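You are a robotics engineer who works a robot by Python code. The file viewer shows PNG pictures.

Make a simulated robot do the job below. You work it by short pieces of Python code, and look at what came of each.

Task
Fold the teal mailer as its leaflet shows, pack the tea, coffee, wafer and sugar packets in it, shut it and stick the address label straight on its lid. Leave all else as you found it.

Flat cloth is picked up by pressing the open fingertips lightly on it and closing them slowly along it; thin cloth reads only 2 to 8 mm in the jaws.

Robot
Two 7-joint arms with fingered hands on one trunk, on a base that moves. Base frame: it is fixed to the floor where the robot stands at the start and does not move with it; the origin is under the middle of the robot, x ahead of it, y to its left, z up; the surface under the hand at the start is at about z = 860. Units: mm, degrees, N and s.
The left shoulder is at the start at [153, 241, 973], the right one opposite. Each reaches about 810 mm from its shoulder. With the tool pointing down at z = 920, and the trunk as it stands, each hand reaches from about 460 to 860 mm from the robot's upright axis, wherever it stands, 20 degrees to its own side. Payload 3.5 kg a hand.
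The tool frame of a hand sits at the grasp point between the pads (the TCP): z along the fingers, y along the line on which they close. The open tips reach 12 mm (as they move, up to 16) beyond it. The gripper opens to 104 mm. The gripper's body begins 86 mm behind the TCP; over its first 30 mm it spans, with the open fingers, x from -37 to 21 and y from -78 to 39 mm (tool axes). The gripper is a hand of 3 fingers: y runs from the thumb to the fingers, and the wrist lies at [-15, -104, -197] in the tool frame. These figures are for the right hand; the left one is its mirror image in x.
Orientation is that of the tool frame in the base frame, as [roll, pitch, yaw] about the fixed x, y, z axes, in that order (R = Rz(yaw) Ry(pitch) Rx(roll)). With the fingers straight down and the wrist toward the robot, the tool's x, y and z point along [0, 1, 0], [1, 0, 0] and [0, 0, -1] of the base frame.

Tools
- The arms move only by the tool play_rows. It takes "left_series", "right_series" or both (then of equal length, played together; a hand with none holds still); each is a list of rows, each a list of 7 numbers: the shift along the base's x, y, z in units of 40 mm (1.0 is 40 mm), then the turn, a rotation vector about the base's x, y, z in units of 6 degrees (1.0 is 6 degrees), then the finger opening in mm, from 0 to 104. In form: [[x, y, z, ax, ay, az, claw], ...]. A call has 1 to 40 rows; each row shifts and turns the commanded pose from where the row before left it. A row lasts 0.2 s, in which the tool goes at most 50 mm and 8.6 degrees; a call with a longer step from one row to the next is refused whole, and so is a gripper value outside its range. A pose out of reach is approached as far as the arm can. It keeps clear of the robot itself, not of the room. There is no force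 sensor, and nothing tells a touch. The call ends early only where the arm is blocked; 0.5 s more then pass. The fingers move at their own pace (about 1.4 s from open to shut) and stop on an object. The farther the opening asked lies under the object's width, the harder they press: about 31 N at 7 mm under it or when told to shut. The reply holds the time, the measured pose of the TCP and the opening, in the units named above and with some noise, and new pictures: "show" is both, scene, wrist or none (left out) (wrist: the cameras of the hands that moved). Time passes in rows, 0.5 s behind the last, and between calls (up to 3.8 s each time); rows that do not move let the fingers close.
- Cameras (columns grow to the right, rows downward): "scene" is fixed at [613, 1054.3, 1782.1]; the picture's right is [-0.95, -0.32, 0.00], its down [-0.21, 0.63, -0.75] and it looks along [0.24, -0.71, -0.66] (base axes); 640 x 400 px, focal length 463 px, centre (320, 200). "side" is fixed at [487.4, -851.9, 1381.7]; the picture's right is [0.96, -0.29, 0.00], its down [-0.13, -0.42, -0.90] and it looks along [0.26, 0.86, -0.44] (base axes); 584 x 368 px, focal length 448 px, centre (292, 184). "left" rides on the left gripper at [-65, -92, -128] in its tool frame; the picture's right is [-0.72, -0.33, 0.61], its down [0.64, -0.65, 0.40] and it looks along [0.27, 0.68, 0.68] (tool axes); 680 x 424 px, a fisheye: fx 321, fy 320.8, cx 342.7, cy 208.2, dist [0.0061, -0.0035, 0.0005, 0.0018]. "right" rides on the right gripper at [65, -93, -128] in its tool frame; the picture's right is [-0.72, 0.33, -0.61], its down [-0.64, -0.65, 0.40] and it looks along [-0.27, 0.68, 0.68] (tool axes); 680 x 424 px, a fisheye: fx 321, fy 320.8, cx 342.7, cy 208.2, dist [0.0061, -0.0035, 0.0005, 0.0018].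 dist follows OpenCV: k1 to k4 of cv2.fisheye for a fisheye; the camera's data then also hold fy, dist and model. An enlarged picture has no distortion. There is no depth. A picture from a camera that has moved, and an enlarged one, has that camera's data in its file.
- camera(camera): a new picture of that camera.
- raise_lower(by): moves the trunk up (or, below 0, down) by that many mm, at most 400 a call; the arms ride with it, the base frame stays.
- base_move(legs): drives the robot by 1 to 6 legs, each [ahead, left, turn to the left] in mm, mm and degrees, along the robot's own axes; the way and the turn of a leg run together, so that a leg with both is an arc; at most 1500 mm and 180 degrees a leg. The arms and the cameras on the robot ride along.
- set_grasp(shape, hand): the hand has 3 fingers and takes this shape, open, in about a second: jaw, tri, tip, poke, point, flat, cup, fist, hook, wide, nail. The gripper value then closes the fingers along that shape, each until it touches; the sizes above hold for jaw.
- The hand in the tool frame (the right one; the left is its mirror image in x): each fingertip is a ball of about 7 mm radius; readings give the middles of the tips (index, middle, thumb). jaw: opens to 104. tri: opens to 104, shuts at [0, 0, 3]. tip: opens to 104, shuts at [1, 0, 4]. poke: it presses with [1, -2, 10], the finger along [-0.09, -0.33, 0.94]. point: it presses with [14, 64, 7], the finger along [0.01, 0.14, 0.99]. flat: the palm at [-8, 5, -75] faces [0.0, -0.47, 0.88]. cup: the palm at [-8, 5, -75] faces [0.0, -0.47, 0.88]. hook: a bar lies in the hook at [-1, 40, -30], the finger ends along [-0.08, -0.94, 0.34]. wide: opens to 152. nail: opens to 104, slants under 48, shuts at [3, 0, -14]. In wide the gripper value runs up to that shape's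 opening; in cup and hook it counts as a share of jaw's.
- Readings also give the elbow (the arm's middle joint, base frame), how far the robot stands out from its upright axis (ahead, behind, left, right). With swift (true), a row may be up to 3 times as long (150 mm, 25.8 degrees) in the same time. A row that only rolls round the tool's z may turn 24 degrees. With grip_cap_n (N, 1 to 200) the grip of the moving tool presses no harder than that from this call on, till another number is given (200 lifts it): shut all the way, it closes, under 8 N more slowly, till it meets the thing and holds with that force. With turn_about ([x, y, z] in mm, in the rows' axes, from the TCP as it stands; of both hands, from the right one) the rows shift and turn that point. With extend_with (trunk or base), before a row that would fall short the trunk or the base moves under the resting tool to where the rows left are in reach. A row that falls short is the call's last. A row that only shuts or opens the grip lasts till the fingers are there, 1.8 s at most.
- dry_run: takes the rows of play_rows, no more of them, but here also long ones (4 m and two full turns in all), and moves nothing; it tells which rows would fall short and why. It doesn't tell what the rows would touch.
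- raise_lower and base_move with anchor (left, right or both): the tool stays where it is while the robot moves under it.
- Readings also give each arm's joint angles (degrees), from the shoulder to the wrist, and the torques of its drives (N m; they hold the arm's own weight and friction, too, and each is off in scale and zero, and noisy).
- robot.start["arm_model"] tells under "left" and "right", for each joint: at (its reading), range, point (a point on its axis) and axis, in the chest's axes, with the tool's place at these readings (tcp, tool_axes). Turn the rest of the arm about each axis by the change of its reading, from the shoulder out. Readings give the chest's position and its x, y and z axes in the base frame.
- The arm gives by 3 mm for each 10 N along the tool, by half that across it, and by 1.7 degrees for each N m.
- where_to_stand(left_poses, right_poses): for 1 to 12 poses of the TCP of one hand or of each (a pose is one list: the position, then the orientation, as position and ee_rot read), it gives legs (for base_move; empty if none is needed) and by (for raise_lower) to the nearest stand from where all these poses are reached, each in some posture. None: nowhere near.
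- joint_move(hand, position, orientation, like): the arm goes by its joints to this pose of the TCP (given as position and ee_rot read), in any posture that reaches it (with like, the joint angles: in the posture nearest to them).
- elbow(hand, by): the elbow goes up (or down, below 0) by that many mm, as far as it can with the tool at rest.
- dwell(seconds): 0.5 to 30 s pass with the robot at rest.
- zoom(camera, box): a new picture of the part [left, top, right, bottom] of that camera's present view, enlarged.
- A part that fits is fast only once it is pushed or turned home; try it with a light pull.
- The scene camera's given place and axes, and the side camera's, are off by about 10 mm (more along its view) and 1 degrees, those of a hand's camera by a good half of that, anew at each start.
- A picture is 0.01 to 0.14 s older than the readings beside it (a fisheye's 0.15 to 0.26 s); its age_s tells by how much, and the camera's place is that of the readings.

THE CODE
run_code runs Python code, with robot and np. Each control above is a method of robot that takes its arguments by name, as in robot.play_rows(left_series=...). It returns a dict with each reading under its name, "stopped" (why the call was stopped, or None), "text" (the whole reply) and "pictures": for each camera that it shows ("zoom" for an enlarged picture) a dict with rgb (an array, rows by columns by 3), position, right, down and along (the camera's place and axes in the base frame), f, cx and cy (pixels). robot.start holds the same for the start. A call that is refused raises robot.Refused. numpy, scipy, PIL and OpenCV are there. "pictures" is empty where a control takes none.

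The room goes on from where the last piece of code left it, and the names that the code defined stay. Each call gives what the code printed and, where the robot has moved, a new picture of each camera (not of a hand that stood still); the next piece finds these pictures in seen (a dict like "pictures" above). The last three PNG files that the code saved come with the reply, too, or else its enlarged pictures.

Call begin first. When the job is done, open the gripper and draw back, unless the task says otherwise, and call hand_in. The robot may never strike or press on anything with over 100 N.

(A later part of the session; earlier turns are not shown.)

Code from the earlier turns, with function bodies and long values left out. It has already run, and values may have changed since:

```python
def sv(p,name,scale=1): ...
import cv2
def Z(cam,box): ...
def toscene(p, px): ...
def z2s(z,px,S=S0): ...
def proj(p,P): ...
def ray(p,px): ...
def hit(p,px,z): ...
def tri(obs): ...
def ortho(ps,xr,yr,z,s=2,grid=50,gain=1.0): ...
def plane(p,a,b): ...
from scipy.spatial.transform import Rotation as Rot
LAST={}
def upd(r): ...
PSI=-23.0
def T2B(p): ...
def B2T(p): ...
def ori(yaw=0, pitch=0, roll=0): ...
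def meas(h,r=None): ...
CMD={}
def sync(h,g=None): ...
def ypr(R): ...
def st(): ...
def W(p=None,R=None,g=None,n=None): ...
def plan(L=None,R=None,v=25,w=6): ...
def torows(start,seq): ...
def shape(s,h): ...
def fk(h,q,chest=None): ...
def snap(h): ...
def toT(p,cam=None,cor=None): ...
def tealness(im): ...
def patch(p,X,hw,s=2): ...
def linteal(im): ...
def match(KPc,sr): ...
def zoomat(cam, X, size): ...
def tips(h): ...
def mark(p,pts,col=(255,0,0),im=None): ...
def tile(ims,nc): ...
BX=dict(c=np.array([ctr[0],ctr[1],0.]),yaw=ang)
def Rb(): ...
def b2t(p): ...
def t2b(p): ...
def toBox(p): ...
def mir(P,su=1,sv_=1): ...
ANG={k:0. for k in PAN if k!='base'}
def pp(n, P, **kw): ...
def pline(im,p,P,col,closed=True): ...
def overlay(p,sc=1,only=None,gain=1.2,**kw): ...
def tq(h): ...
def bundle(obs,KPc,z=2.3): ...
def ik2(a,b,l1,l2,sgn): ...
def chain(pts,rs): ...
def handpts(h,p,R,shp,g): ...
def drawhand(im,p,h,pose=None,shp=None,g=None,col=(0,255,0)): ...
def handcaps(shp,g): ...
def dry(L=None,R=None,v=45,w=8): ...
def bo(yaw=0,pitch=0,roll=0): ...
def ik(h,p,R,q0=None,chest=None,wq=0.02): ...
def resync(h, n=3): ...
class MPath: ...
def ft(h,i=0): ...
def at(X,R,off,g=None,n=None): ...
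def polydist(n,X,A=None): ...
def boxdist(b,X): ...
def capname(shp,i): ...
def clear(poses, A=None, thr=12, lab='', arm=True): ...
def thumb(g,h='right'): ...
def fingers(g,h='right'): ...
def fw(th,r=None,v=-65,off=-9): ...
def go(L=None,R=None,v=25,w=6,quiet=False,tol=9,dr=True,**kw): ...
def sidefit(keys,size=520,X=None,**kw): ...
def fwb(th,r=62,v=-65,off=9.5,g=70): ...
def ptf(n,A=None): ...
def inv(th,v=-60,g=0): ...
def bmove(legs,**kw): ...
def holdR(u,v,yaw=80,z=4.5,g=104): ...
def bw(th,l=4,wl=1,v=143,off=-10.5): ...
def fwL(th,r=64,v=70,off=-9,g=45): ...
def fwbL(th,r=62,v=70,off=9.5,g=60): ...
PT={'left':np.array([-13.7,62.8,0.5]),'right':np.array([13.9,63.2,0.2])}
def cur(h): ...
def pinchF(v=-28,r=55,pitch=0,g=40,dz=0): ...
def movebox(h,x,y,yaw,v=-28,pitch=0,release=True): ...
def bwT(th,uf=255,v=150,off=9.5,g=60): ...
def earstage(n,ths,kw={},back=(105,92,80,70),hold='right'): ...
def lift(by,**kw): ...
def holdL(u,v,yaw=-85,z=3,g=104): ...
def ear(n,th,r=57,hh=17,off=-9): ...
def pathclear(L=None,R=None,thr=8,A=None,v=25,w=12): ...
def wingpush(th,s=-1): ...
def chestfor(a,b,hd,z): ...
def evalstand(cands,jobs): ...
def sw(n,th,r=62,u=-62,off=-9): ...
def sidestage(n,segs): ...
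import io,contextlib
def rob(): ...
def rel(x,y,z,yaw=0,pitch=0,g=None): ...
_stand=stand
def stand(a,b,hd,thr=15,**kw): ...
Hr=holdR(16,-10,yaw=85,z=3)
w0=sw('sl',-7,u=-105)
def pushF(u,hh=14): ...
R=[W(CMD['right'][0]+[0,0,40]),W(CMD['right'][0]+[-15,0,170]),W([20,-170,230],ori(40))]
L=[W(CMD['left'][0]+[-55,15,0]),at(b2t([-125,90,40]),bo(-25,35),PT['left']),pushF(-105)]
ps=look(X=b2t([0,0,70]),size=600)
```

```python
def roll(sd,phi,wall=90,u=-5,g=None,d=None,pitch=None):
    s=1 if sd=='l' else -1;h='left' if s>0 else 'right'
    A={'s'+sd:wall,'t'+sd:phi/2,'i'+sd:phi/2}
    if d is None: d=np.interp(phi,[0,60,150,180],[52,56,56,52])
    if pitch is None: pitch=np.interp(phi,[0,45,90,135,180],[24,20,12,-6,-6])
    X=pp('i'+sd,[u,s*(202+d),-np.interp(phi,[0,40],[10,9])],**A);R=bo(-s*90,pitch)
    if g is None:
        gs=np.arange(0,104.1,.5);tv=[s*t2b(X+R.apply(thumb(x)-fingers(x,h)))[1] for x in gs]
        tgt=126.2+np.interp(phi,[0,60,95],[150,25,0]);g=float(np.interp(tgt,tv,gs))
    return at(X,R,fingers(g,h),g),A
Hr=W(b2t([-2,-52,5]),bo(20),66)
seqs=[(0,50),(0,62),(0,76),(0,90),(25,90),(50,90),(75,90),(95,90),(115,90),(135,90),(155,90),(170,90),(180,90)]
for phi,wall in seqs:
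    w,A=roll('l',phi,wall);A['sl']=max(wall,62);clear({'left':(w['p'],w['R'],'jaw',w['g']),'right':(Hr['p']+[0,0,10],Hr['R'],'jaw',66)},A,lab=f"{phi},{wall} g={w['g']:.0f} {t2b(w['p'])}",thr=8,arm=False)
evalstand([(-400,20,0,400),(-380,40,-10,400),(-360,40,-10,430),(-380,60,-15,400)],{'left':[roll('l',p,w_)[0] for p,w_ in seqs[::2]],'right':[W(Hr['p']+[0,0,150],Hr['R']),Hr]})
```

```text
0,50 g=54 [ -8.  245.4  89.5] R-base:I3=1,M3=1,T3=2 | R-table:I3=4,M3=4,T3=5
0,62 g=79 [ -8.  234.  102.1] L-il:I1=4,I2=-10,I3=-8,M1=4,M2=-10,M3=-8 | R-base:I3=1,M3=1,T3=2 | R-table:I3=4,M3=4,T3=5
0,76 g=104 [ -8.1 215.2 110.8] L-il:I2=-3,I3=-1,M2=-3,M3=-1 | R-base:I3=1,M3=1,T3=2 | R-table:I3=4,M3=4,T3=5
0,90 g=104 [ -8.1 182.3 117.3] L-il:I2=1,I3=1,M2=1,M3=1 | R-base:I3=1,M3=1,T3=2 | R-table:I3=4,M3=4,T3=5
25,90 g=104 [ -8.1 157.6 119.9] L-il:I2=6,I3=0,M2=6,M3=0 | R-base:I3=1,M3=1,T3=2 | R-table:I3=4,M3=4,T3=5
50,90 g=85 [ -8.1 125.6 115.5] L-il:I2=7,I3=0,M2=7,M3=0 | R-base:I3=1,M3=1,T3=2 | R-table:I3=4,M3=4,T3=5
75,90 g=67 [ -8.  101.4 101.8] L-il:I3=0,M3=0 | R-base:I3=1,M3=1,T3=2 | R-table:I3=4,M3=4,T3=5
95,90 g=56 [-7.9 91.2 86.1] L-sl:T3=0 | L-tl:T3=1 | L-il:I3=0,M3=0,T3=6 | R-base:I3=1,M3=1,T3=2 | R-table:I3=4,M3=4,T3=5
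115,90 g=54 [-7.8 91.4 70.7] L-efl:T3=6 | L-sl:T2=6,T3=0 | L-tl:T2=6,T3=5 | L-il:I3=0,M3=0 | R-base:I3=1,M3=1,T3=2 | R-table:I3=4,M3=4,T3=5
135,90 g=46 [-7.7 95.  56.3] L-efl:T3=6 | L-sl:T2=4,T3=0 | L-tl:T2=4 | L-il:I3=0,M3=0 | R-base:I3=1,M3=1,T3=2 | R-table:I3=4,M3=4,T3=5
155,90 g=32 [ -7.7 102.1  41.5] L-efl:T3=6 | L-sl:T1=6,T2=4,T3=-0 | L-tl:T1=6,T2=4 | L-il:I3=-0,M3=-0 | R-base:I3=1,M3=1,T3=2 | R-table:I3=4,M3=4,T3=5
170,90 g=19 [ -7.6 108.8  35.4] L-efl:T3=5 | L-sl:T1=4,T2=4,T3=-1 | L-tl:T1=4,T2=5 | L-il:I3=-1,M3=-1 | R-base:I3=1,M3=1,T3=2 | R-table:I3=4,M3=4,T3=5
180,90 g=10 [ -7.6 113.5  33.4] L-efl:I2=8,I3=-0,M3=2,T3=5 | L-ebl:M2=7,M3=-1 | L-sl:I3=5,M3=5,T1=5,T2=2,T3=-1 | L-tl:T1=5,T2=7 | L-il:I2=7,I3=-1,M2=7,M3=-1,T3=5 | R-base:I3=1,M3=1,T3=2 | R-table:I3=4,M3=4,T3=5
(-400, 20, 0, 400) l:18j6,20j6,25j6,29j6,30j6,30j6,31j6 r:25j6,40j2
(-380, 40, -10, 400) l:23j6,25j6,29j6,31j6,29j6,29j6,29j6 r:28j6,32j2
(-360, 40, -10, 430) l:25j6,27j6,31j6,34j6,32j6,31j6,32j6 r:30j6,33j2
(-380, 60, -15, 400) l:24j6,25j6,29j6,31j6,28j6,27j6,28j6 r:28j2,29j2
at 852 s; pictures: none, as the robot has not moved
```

```python
def roll(sd,phi,wall=90,u=-3,g=None,d=None,pitch=None,back=126.2):
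    s=1 if sd=='l' else -1;h='left' if s>0 else 'right'
    A={'s'+sd:wall,'t'+sd:phi/2,'i'+sd:phi/2}
    if d is None: d=np.interp(phi,[0,60,150,180],[52,56,56,52])
    if pitch is None: pitch=np.interp(phi,[0,45,90,135,180],[24,22,18,0,-5])
    X=pp('i'+sd,[u,s*(202+d),-np.interp(phi,[0,40],[10,9])],**A);R=bo(-s*90,pitch)
    if g is None:
        gs=np.arange(0,104.1,.5);tv=[s*t2b(X+R.apply(thumb(x)-fingers(x,h)))[1] for x in gs]
        tgt=back+np.interp(phi,[0,60,95],[150,25,0]);g=float(np.interp(tgt,tv,gs))
    return at(X,R,fingers(g,h),g),A
def rollstart(sd,v,hh):
    s=1 if sd=='l' else -1;return at(b2t([-3,s*v,hh]),bo(-s*90,24),fingers(104,'left' if s>0 else 'right'),104)
shape('jaw','left')
go(L=rel(420,250,230,-40,10),R=rel(400,-270,230,15,0),v=22,quiet=True)
stand(-440,20,-10);stand(-370,40,-10,anchor='both');lift(15,anchor='both');resync('left',2);resync('right',1)
w0=rollstart('l',228,128)
L=[W(w0['p']+[-20,20,90],w0['R'],104),w0];R=[W(Hr['p']+[-15,0,190],Hr['R'],66),W(Hr['p']+[0,0,30])]
pathclear(L,R,thr=9)
go(L=L,R=R,v=20,quiet=True);resync('left',1);resync('right',1)
go(R=Hr,v=7,quiet=True,tol=16);print(tq('right'),LAST['right_fingertips'])
go(L=[rollstart('l',170,131),roll('l',0)[0]],v=7,quiet=True,grip_cap_n=25)
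def rollfit(sd,A,size=520,extra=()):
    s=1 if sd=='l' else -1;ANG.update(A);ps=look(X=b2t([0,60*s,80]),size=size);fit(ps,['s'+sd,'i'+sd,'f','b',*extra],radii=(12,7,3));return ps
ps=rollfit('l',roll('l',0)[1])
go(L=[roll('l',p)[0] for p in(12,24,35,45)],v=6,quiet=True);print(tq('left'))
ps=rollfit('l',roll('l',45)[1]);sv(tile([overlay(p) for p in ps],2),'a.png')
```

```text
base None [-435.7   20.1] -9.8 chest [-406.3   12.9  400.3]
base None [-401.8   33.9] -9.8 chest [-372.5   24.9  400.2]
trunk None [-375.3   24.8  414.6]
0 R IK e=0 q=[33, 68, -18, 142, 62, -85, 41]
1 R IK e=0 q=[39, 61, -24, 141, 59, -89, 41]
2 R IK e=0 q=[43, 55, -28, 139, 56, -93, 41]
[ 4.3 -0.   0.5  1.3  0.2 -0.6 -0.1] [[6.2, 38.0, 4.2], [-11.3, 38.6, 2.8], [0.3, -42.0, 3.1]]
fit {'x': 137.1, 'y': 19.8, 'yaw': -0.2, 'sl': 86.9, 'il': 9.8, 'f': 89.4, 'b': 89.2} med 0.55 [144, 101, 192, 249]
[12.9  2.7  5.5  3.3  0.7  0.   0. ]
fit {'x': 137.3, 'y': 19.5, 'yaw': -0.2, 'sl': 89.7, 'il': 25.9, 'f': 89.1, 'b': 89.3} med 0.66 [132, 104, 156, 244]
at 886 s; pictures: scene, right, left, side, a.png
```

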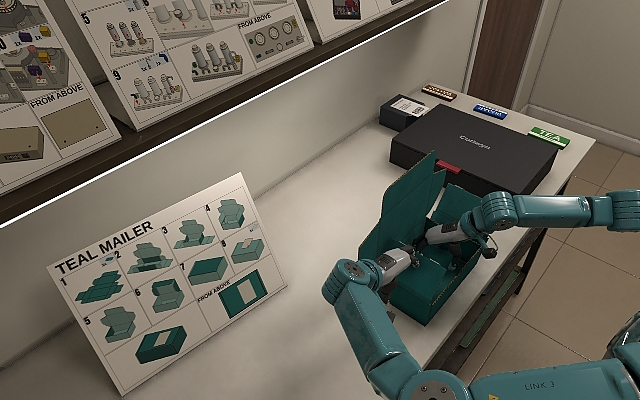

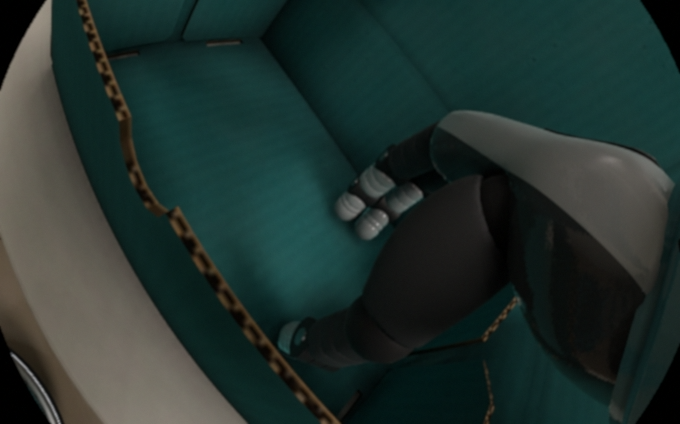

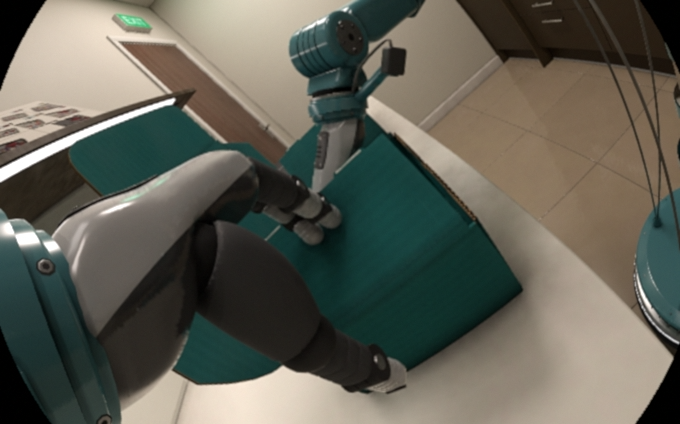

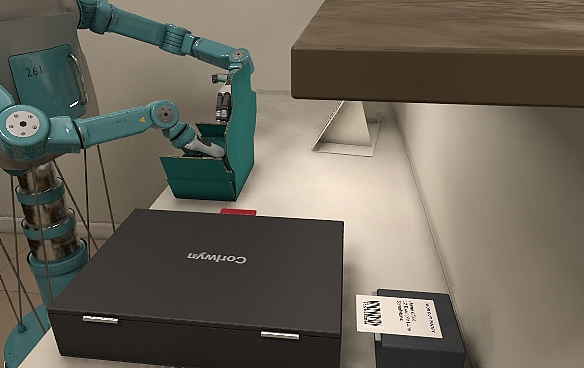

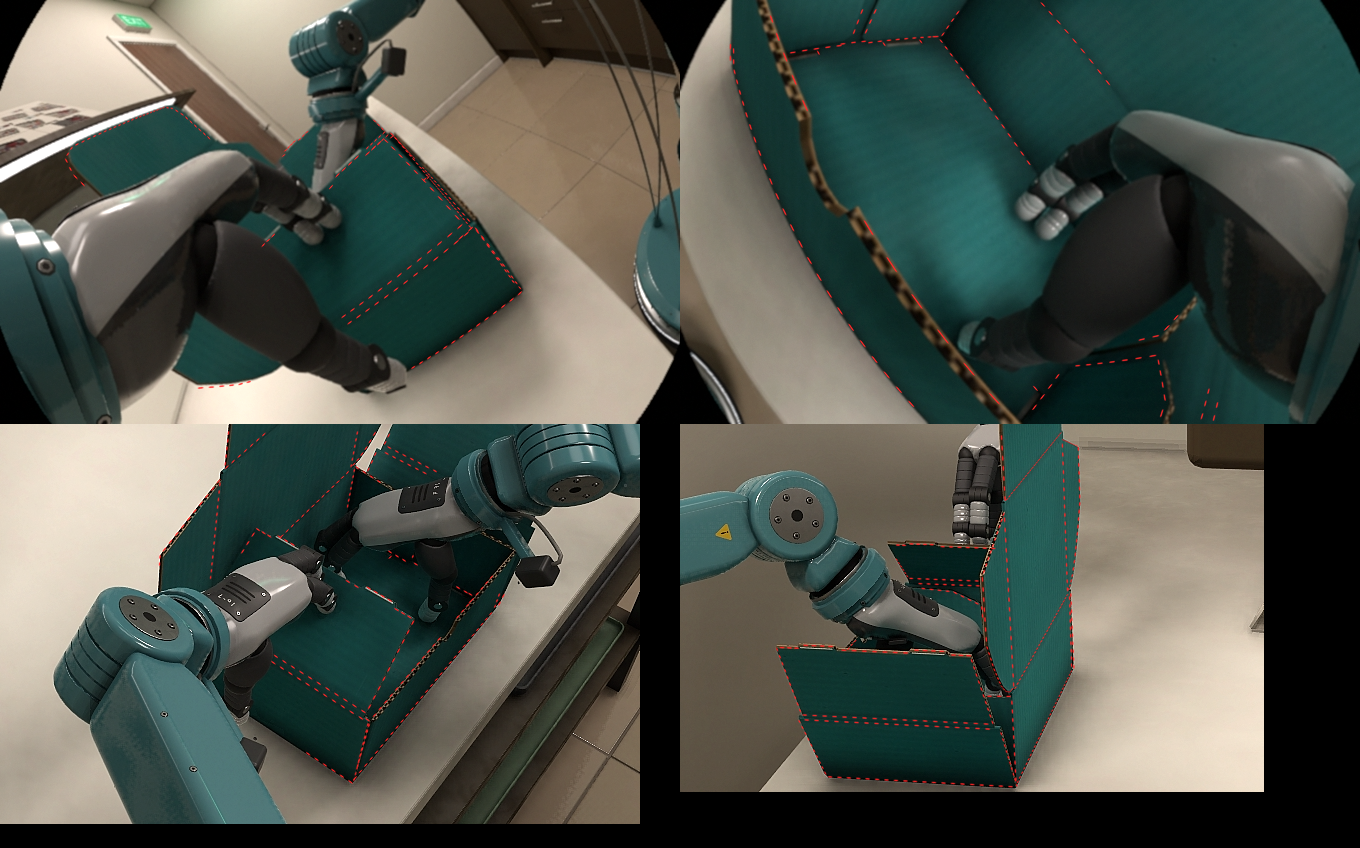

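```python
ims=[]
for seg in((57,70,82,92),(103,112,122)):
    go(L=[roll('l',p)[0] for p in seg],v=6,quiet=True);print(tq('left'),LAST['left_finger_gap'],roll('l',seg[-1])[0]['g'],t2b(tips('left')).ravel())
    ps=rollfit('l',roll('l',seg[-1])[1],size=420);ims+=[overlay(ps[2]),overlay(ps[1])]
sv(tile(ims,2),'a.png')
```

```text
[13.5  2.4  5.8  2.2  0.5  0.1 -0. ] 61.9 60.415179479510826 [-10.8  55.   91.9   6.8  56.6  90.8  -5.4 130.2  69.2]
fit {'x': 137.2, 'y': 20.8, 'yaw': -0.3, 'sl': 91.1, 'il': 44.1, 'f': 89.4, 'b': 89.4} med 0.59 [235, 108, 119, 165]
[12.9  1.9  5.3  1.9  0.3  0.1 -0. ] 52.4 52.19536717730504 [-11.6  59.3  61.9   4.7  58.2  61.5  -5.6 125.6  57.1]
fit {'x': 136.9, 'y': 19.8, 'yaw': -0.2, 'sl': 93.1, 'il': 57.3, 'f': 88.5, 'b': 89.0} med 0.75 [213, 91, 88, 160]
at 891 s; pictures: scene, left, side, a.png
```

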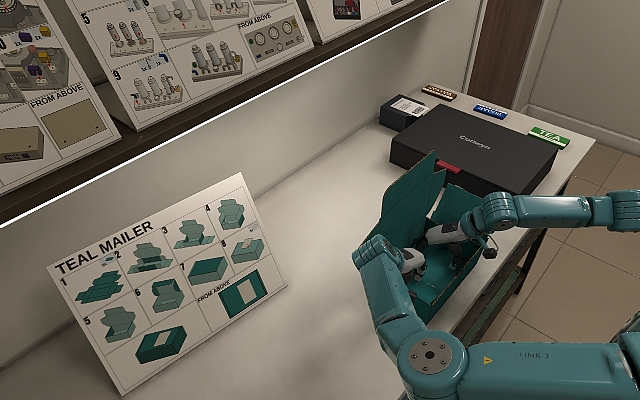

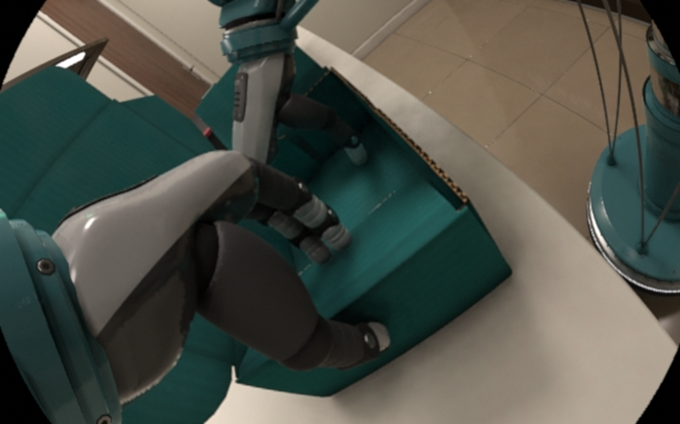

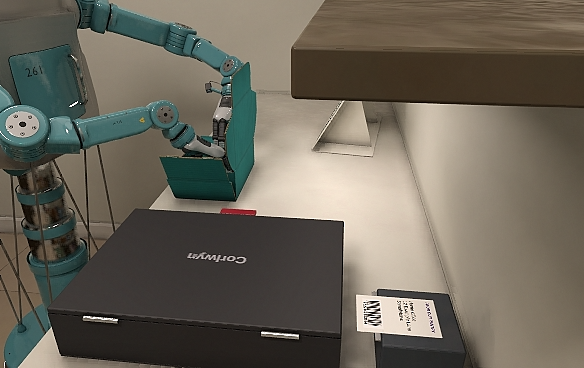

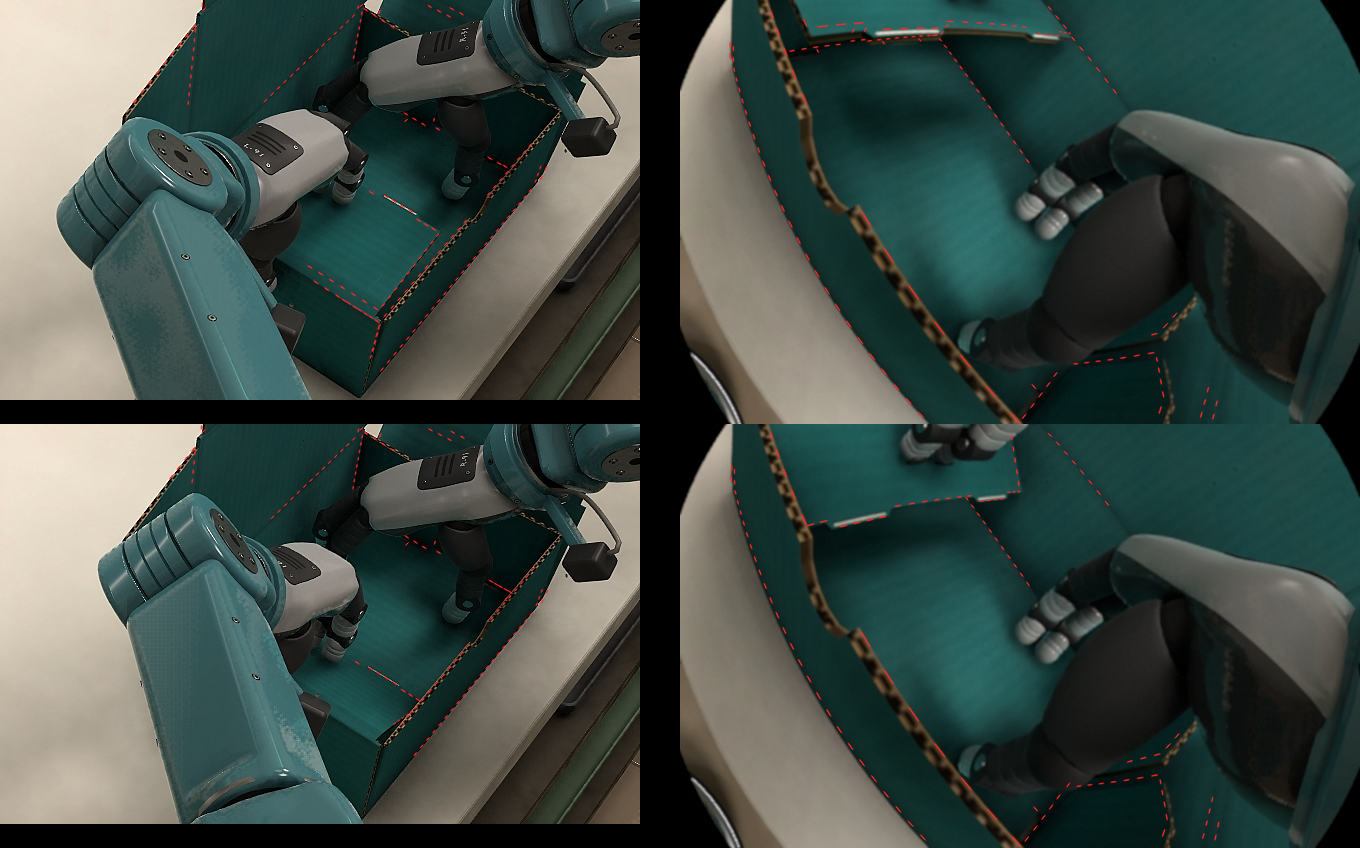

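```python
ims=[]
for seg in((133,142,150),(156,162)):
    go(L=[roll('l',p)[0] for p in seg],v=7,quiet=True);print(tq('left'),LAST['left_finger_gap'],roll('l',seg[-1])[0]['g'],t2b(tips('left')).ravel())
    ps=rollfit('l',roll('l',seg[-1])[1],size=420);ims+=[zoomat('right',b2t([0,100,25]),230)]
sv(tile([np.clip(i['rgb']*1.5,0,255).astype(np.uint8) for i in ims],2),'a.png')
```

```text
[13.5 -0.1  5.3  2.4  0.6  0.7 -0. ] 35.3 35.89467915405259 [ -9.7  78.2  36.5   8.1  78.2  37.   -3.4 123.3  40.2]
fit {'x': 136.6, 'y': 20.9, 'yaw': -0.2, 'sl': 90.9, 'il': 74.8, 'f': 89.3, 'b': 89.0} med 0.56 [204, 88, 67, 164]
[13.7  0.4  5.4  2.5  0.6  0.2  0. ] 27.3 25.800247060673954 [-10.1  88.7  31.5   6.5  87.9  32.5  -4.4 123.1  34.1]
fit {'x': 137.1, 'y': 20.4, 'yaw': -0.3, 'sl': 90.6, 'il': 77.9, 'f': 89.1, 'b': 89.2} med 0.58 [203, 95, 69, 165]
at 894 s; pictures: scene, left, side, a.png
```

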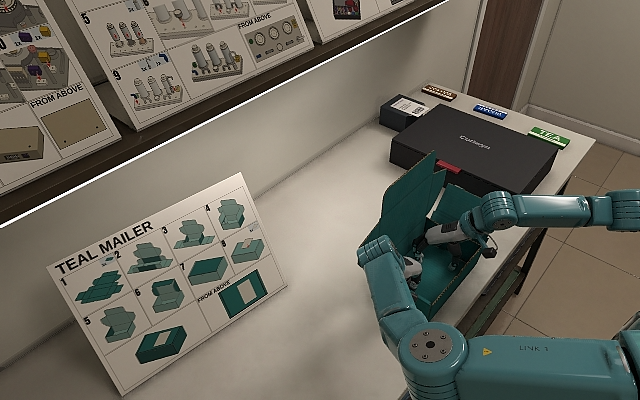

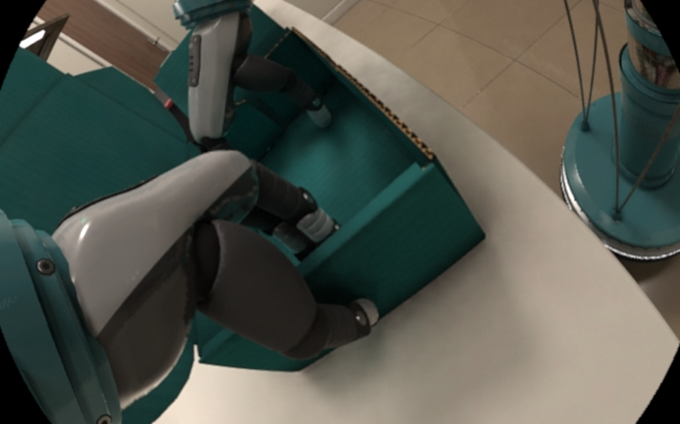

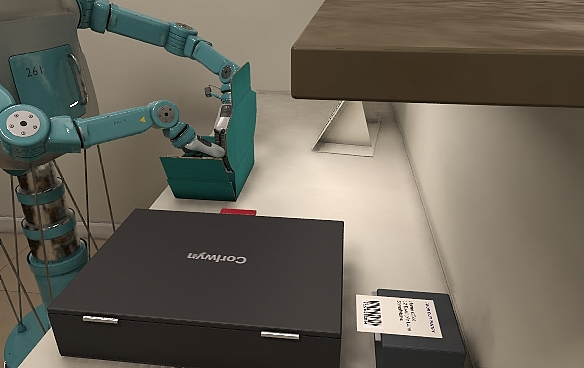

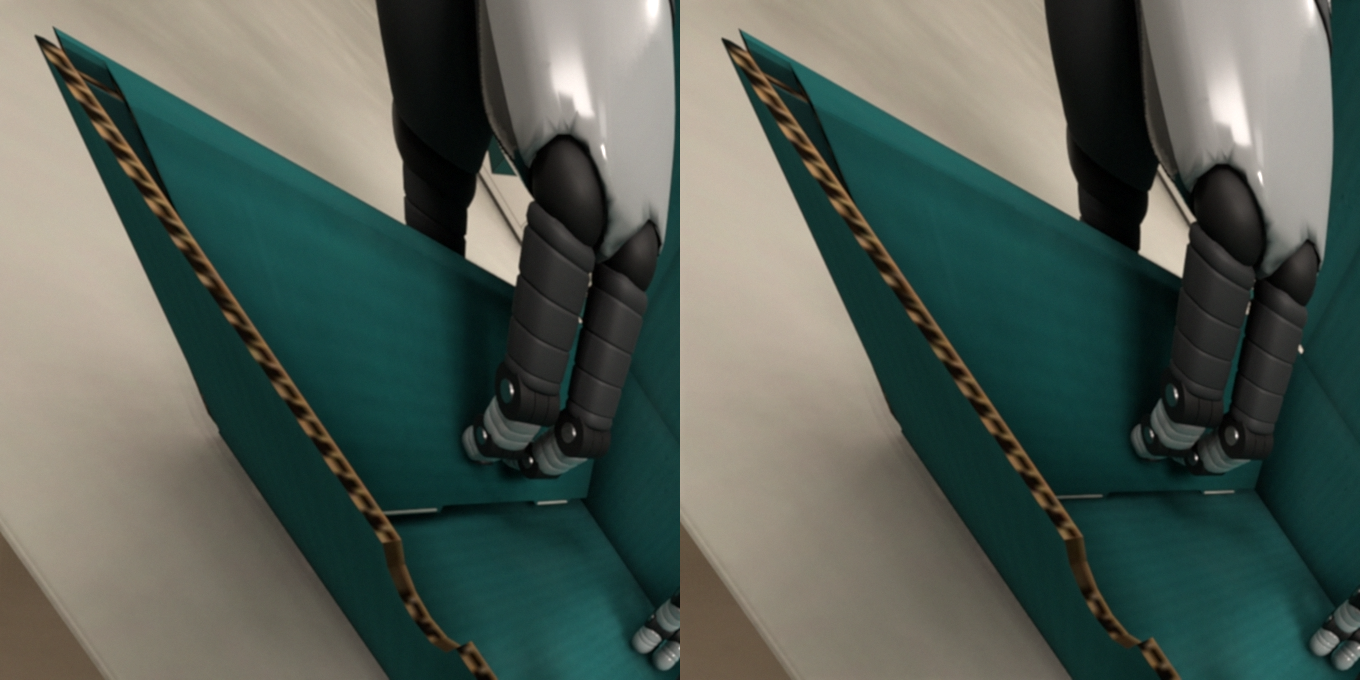

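```python
ims=[]
for seg in((168,173),(180,)):
    go(L=[roll('l',p)[0] for p in seg],v=7,quiet=True);upd(robot.dwell(seconds=0.6));print(tq('left'),LAST['left_finger_gap'],roll('l',seg[-1])[0]['g'],t2b(tips('left')).ravel())
    ims+=[zoomat('right',b2t([10,108,15]),150)]
go(L=W(g=3),quiet=True);upd(robot.dwell(seconds=1));print(tq('left'),LAST['left_finger_gap'],t2b(tips('left')).ravel())
ims+=[zoomat('right',b2t([10,108,15]),150)]
ps=rollfit('l',roll('l',180)[1],size=420)
sv(tile([cv2.resize(np.clip(i['rgb']*1.7,0,255).astype(np.uint8),None,fx=.8,fy=.8) for i in ims],3),'a.png')
```

```text
[10.9  2.3  3.2  0.4 -0.5 -0.3 -0.1] 21.7 16.072948960299207 [-13.4  89.8  32.3   4.7  89.3  33.5  -7.2 122.6  35.1]
[10.9  4.1  2.7  0.  -0.8 -0.7 -0.2] 20.8 9.823142770159256 [-11.7  93.6  33.1   5.8  91.5  33.1  -5.5 123.2  36.1]
[11.1  3.1  3.   0.6 -0.5 -0.4 -0.2] 19.5 [-12.2  95.8  32.3   5.3  95.4  33.3  -6.  123.7  35.4]
fit {'x': 137.3, 'y': 19.5, 'yaw': -0.3, 'sl': 90.1, 'il': 84.2, 'f': 88.7, 'b': 89.1} med 0.76 [183, 95, 71, 166]
at 900 s; pictures: scene, left, side, a.png
```

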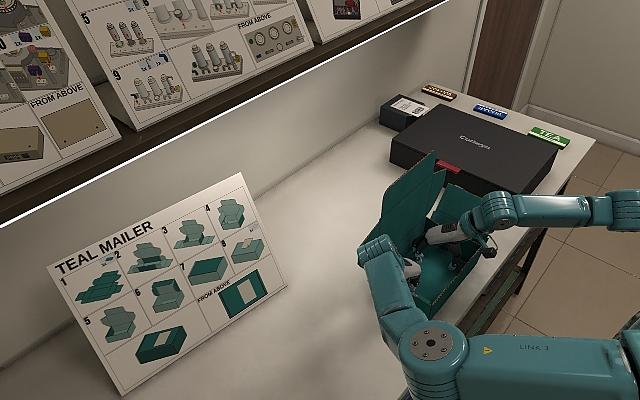

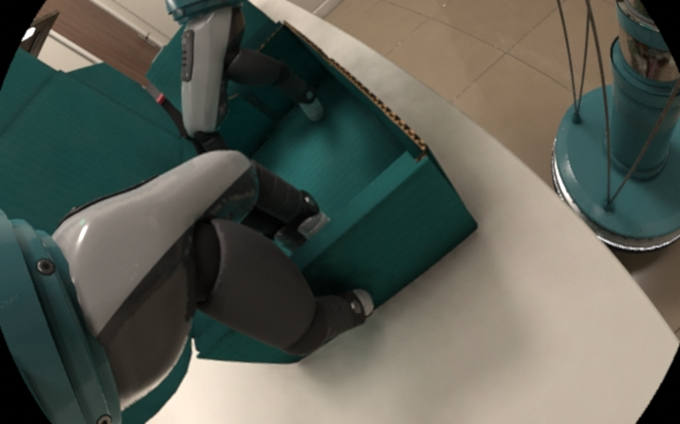

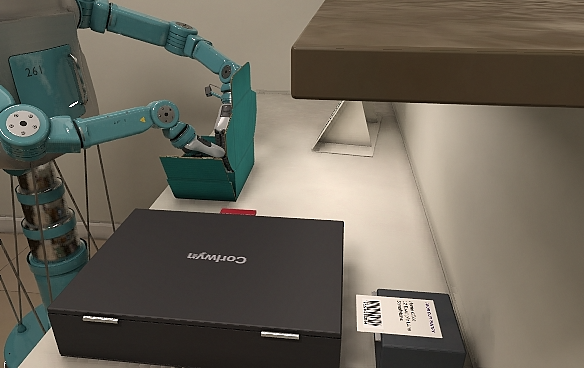

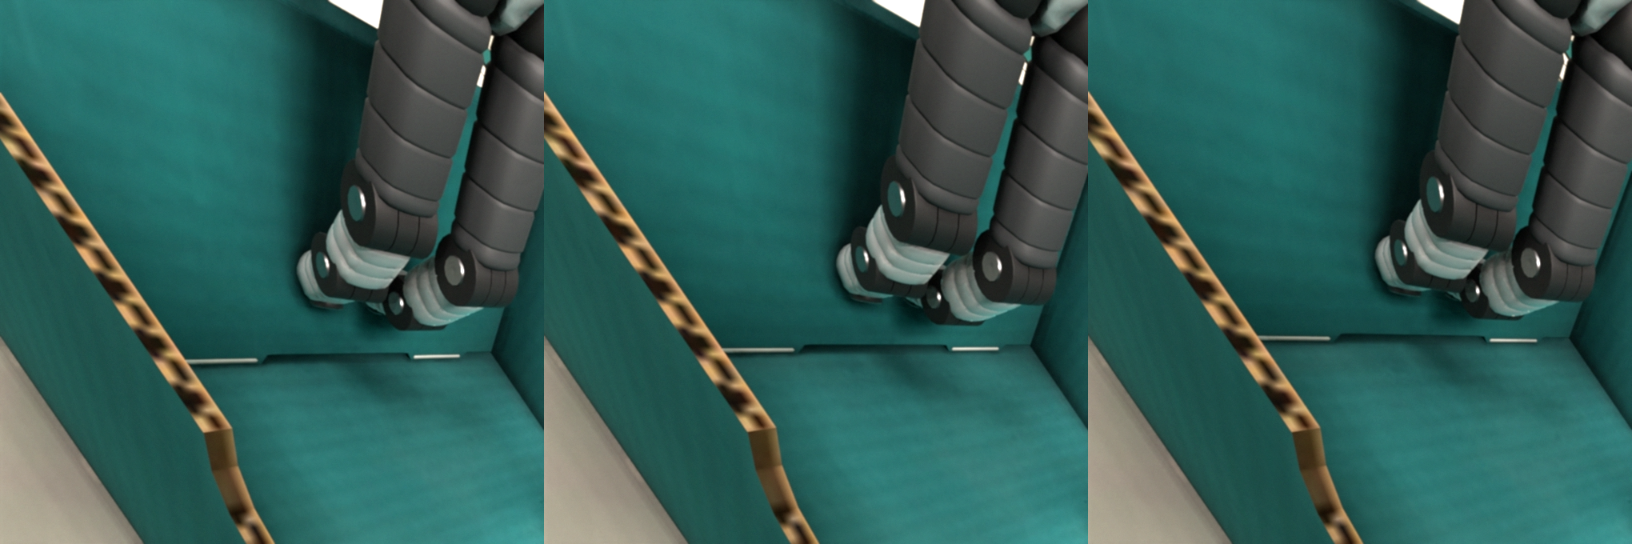

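```python
ims=[]
def rep(h='left',cam='right',s=1):
    upd(robot.dwell(seconds=0.8));print(tq(h),LAST[h+'_finger_gap'],t2b(tips(h)).ravel());ims.append(zoomat(cam,b2t([10,108*s,15]),150))
go(L=W(b2t([-6,109,33]),bo(-90,0),28),v=5,quiet=True);rep()
go(L=W(b2t([-6,109.5,20])),v=5,quiet=True)
go(L=W(b2t([-6,112,20]),g=0),quiet=True,grip_cap_n=40);rep()
rep()
sv(tile([cv2.resize(np.clip(i['rgb']*1.7,0,255).astype(np.uint8),None,fx=.8,fy=.8) for i in ims],3),'a.png')
```

```text
[14.   2.3  5.8  1.8  0.4  0.2  0. ] 27.3 [-10.3  88.   27.7   7.3  87.   27.7  -4.3 130.3  28.7]
[14.5  2.2  6.2  2.1  0.6  0.3 -0.1] 6.0 [-11.2 106.1  14.3   6.8 105.   16.6  -6.  123.3  17.2]
[14.9  1.4  6.2  2.1  0.6  0.4  0. ] 3.0 [-11.3 106.1  14.5   7.8 105.8  16.6  -6.1 123.3  17.4]
at 906 s; pictures: scene, left, side, a.png
```

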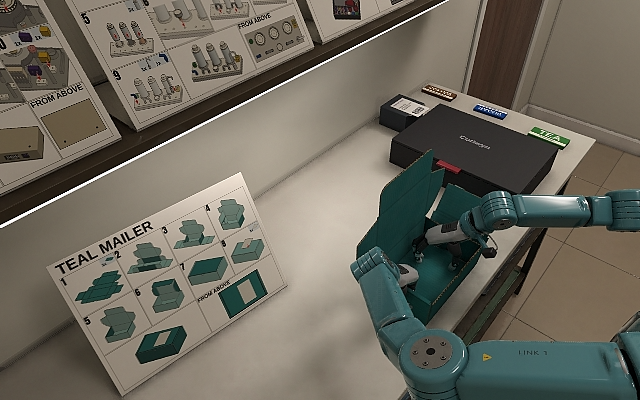

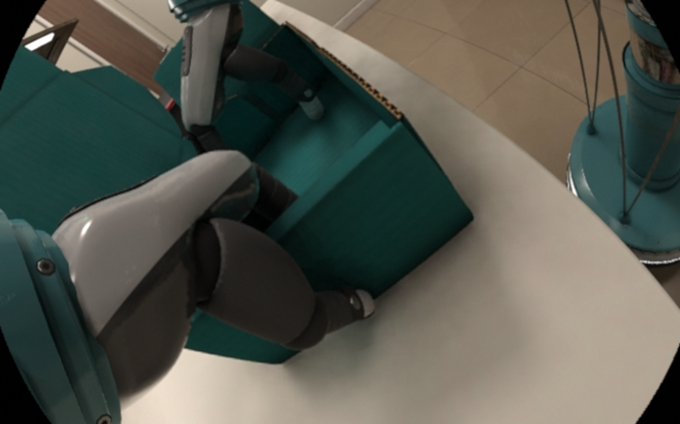

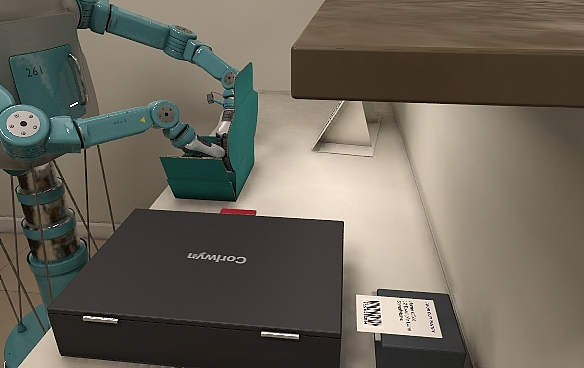

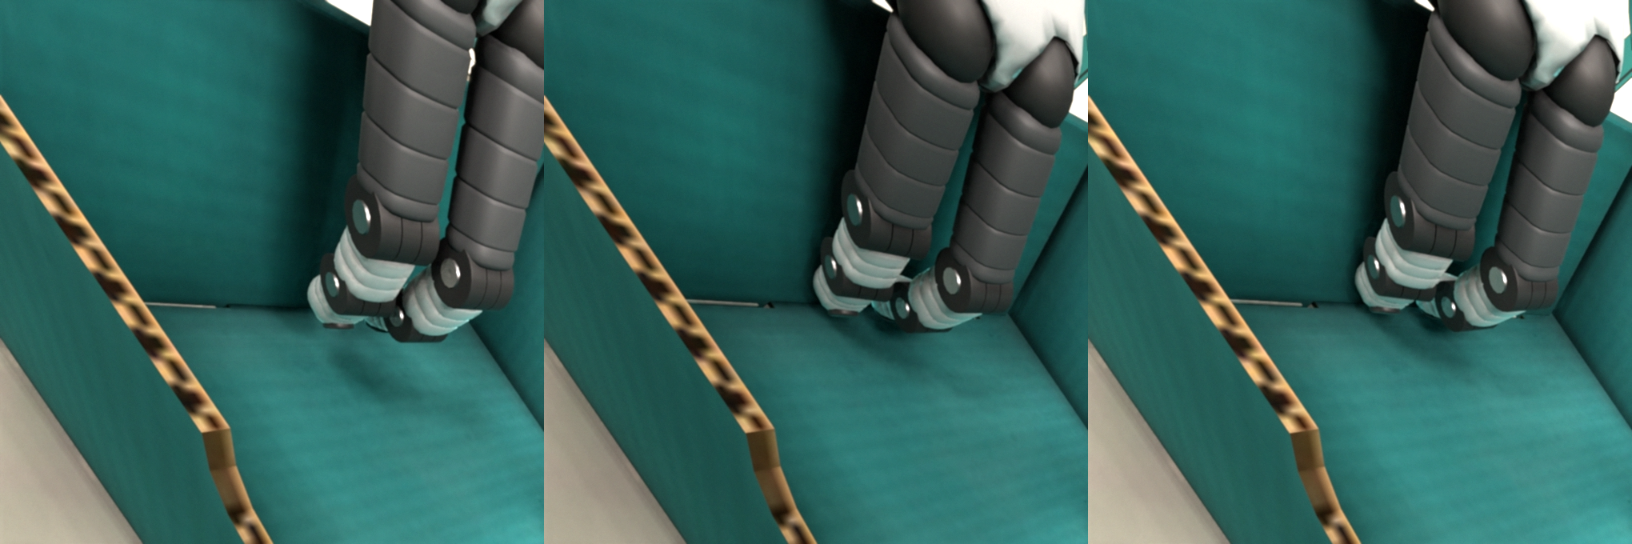

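```python
go(L=W(g=40),quiet=True)
go(L=[W(CMD['left'][0]+[0,0,95]),W(CMD['left'][0]+[-30,70,150],bo(-70,0))],v=12,quiet=True)
ANG.update(sl=90,tl=90,il=90,efl=90,ebl=90);ps=look(X=b2t([0,60,60]),size=420);fit(ps,['sl','il','f','b'],radii=(8,5,3))
def br(p,g=1.6,sc=1): 
    im=np.clip(p['rgb']*g,0,255).astype(np.uint8);return im if sc==1 else cv2.resize(im,None,fx=sc,fy=sc,interpolation=cv2.INTER_AREA if sc<1 else cv2.INTER_CUBIC)
sv(tile([br(zoomat('right',b2t([25,110,10]),110),1.8),br(zoomat('scene',b2t([0,110,50]),260),1.5),br(zoomat('side',b2t([0,110,60]),260),1.5),overlay(ps[0])],2),'a.png')
```

```text
fit {'x': 137.3, 'y': 21.8, 'yaw': -0.3, 'sl': 89.2, 'il': 88.3, 'f': 89.7, 'b': 87.5} med 0.75 [274, 95, 42, 183]
at 911 s; pictures: scene, left, side, a.png
```

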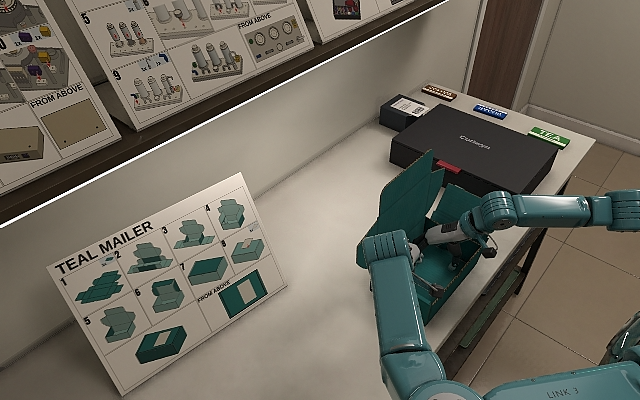

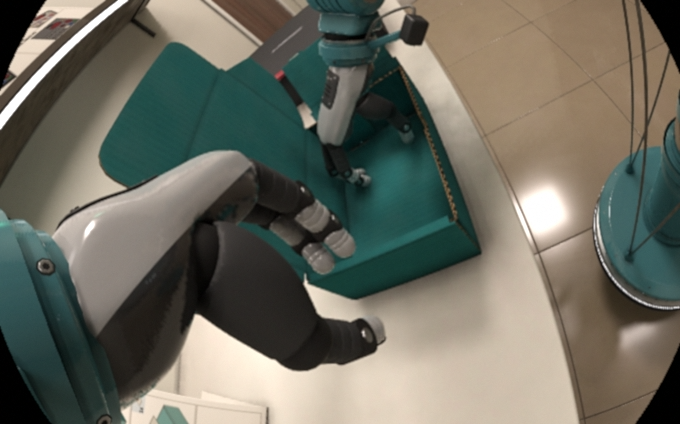

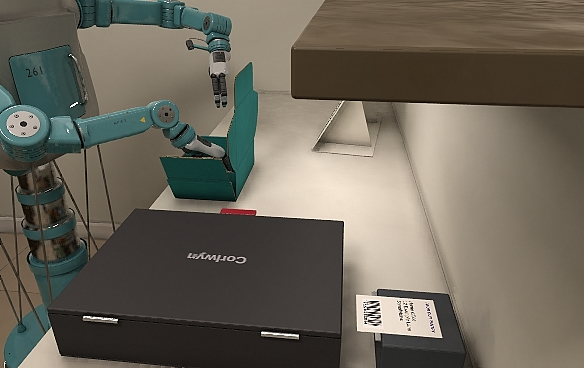

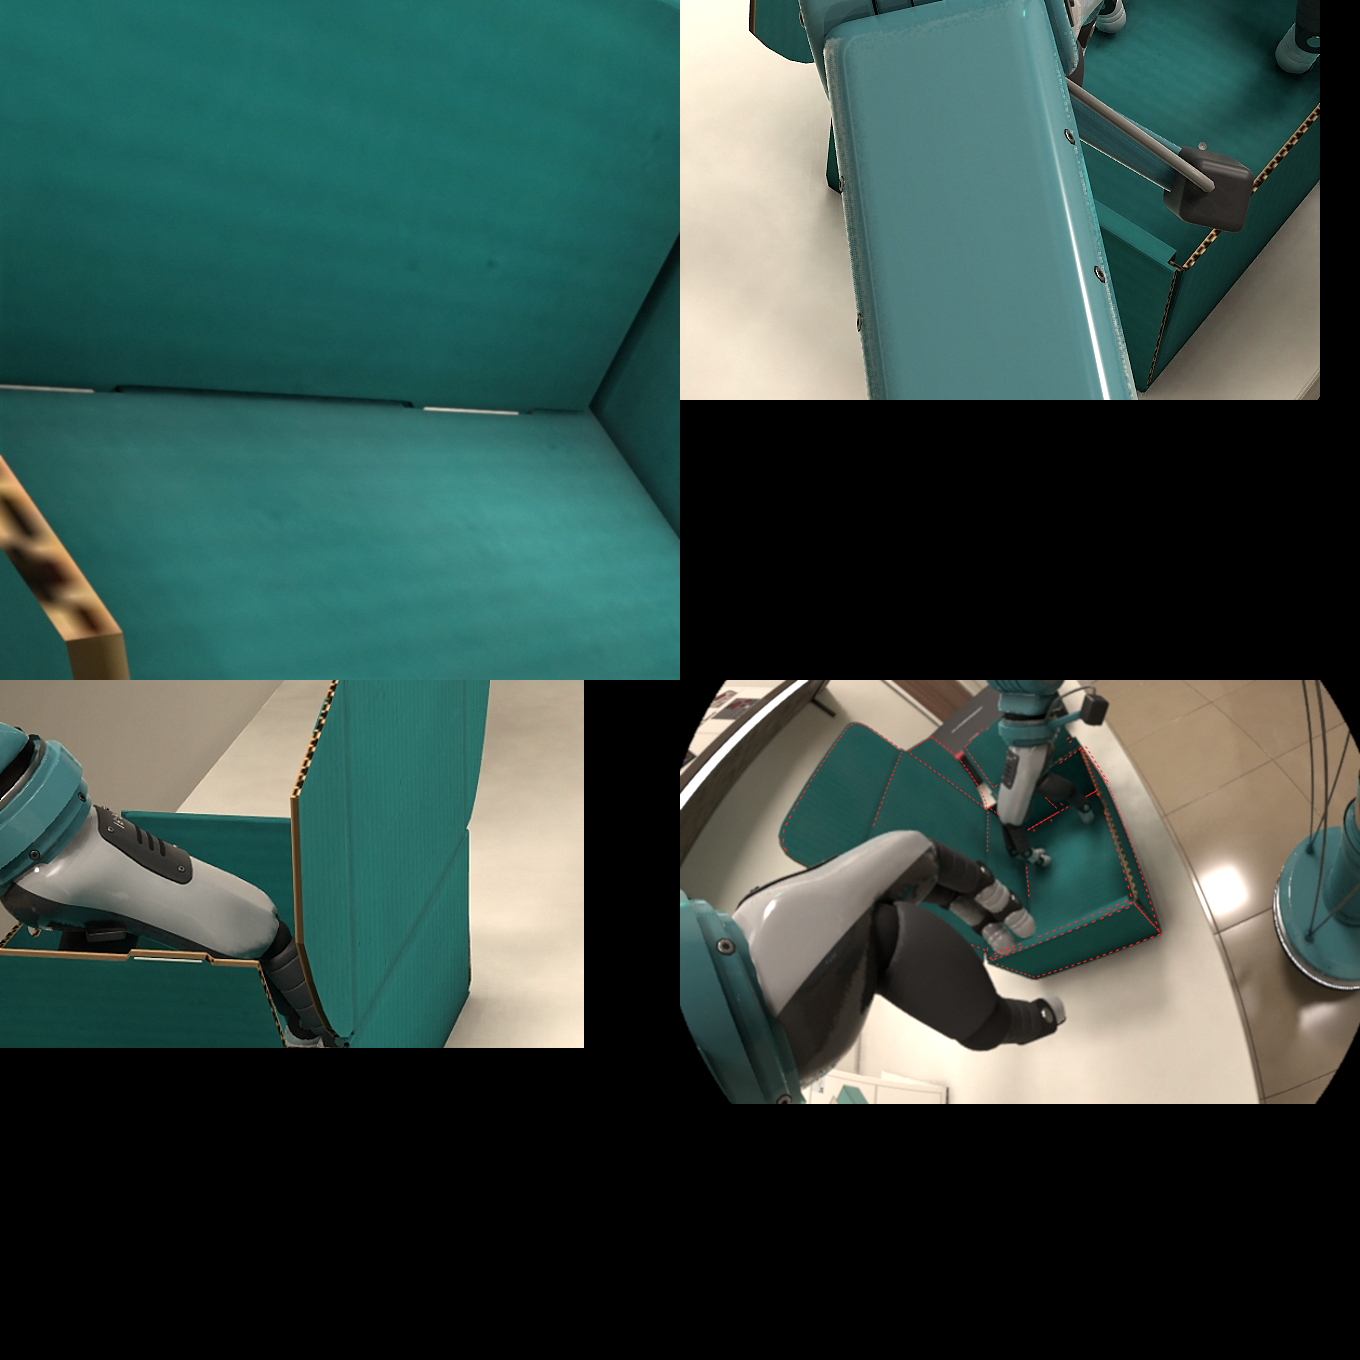

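```python
shape('point','left');resync('left',2)
def ptop(hh,s=1,u=0,v=112): return at(b2t([u,v*s,hh]),bo(-s*80,5),PT['left' if s>0 else 'right'])
a=zoomat('right',b2t([35,110,5]),70)
go(L=ptop(100),v=15,quiet=True);resync('left',1)
for hh in(92,89,86,83,80):
    go(L=ptop(hh),v=3,quiet=True);print(hh,t2b(tips('left')[0]),tq('left'))
b=zoomat('right',b2t([35,110,5]),70)
go(L=ptop(105),v=8,quiet=True)
c=zoomat('right',b2t([35,110,5]),70)
sv(np.vstack([br(i,1.8)[230:450] for i in(a,b,c)]),'a.png',1.5)
```

```text
92 [  2.6 111.6  92.4] [12.4  2.8  6.5  1.5  0.5  0.2 -0.1]
89 [  1.1 113.1  90.1] [12.8  2.6  6.4  1.3  0.5  0.3 -0. ]
86 [  1.9 112.3  88.1] [11.1  3.2  5.3  1.4  0.3  0.1 -0.1]
83 [  2.3 111.2  87.1] [ 9.6  2.9  4.3  1.7 -0.  -0.1 -0.1]
80 [  2.5 111.   87.2] [ 8.5  2.   3.5  0.8 -0.4 -0.2 -0.2]
at 920 s; pictures: scene, left, side, a.png
```

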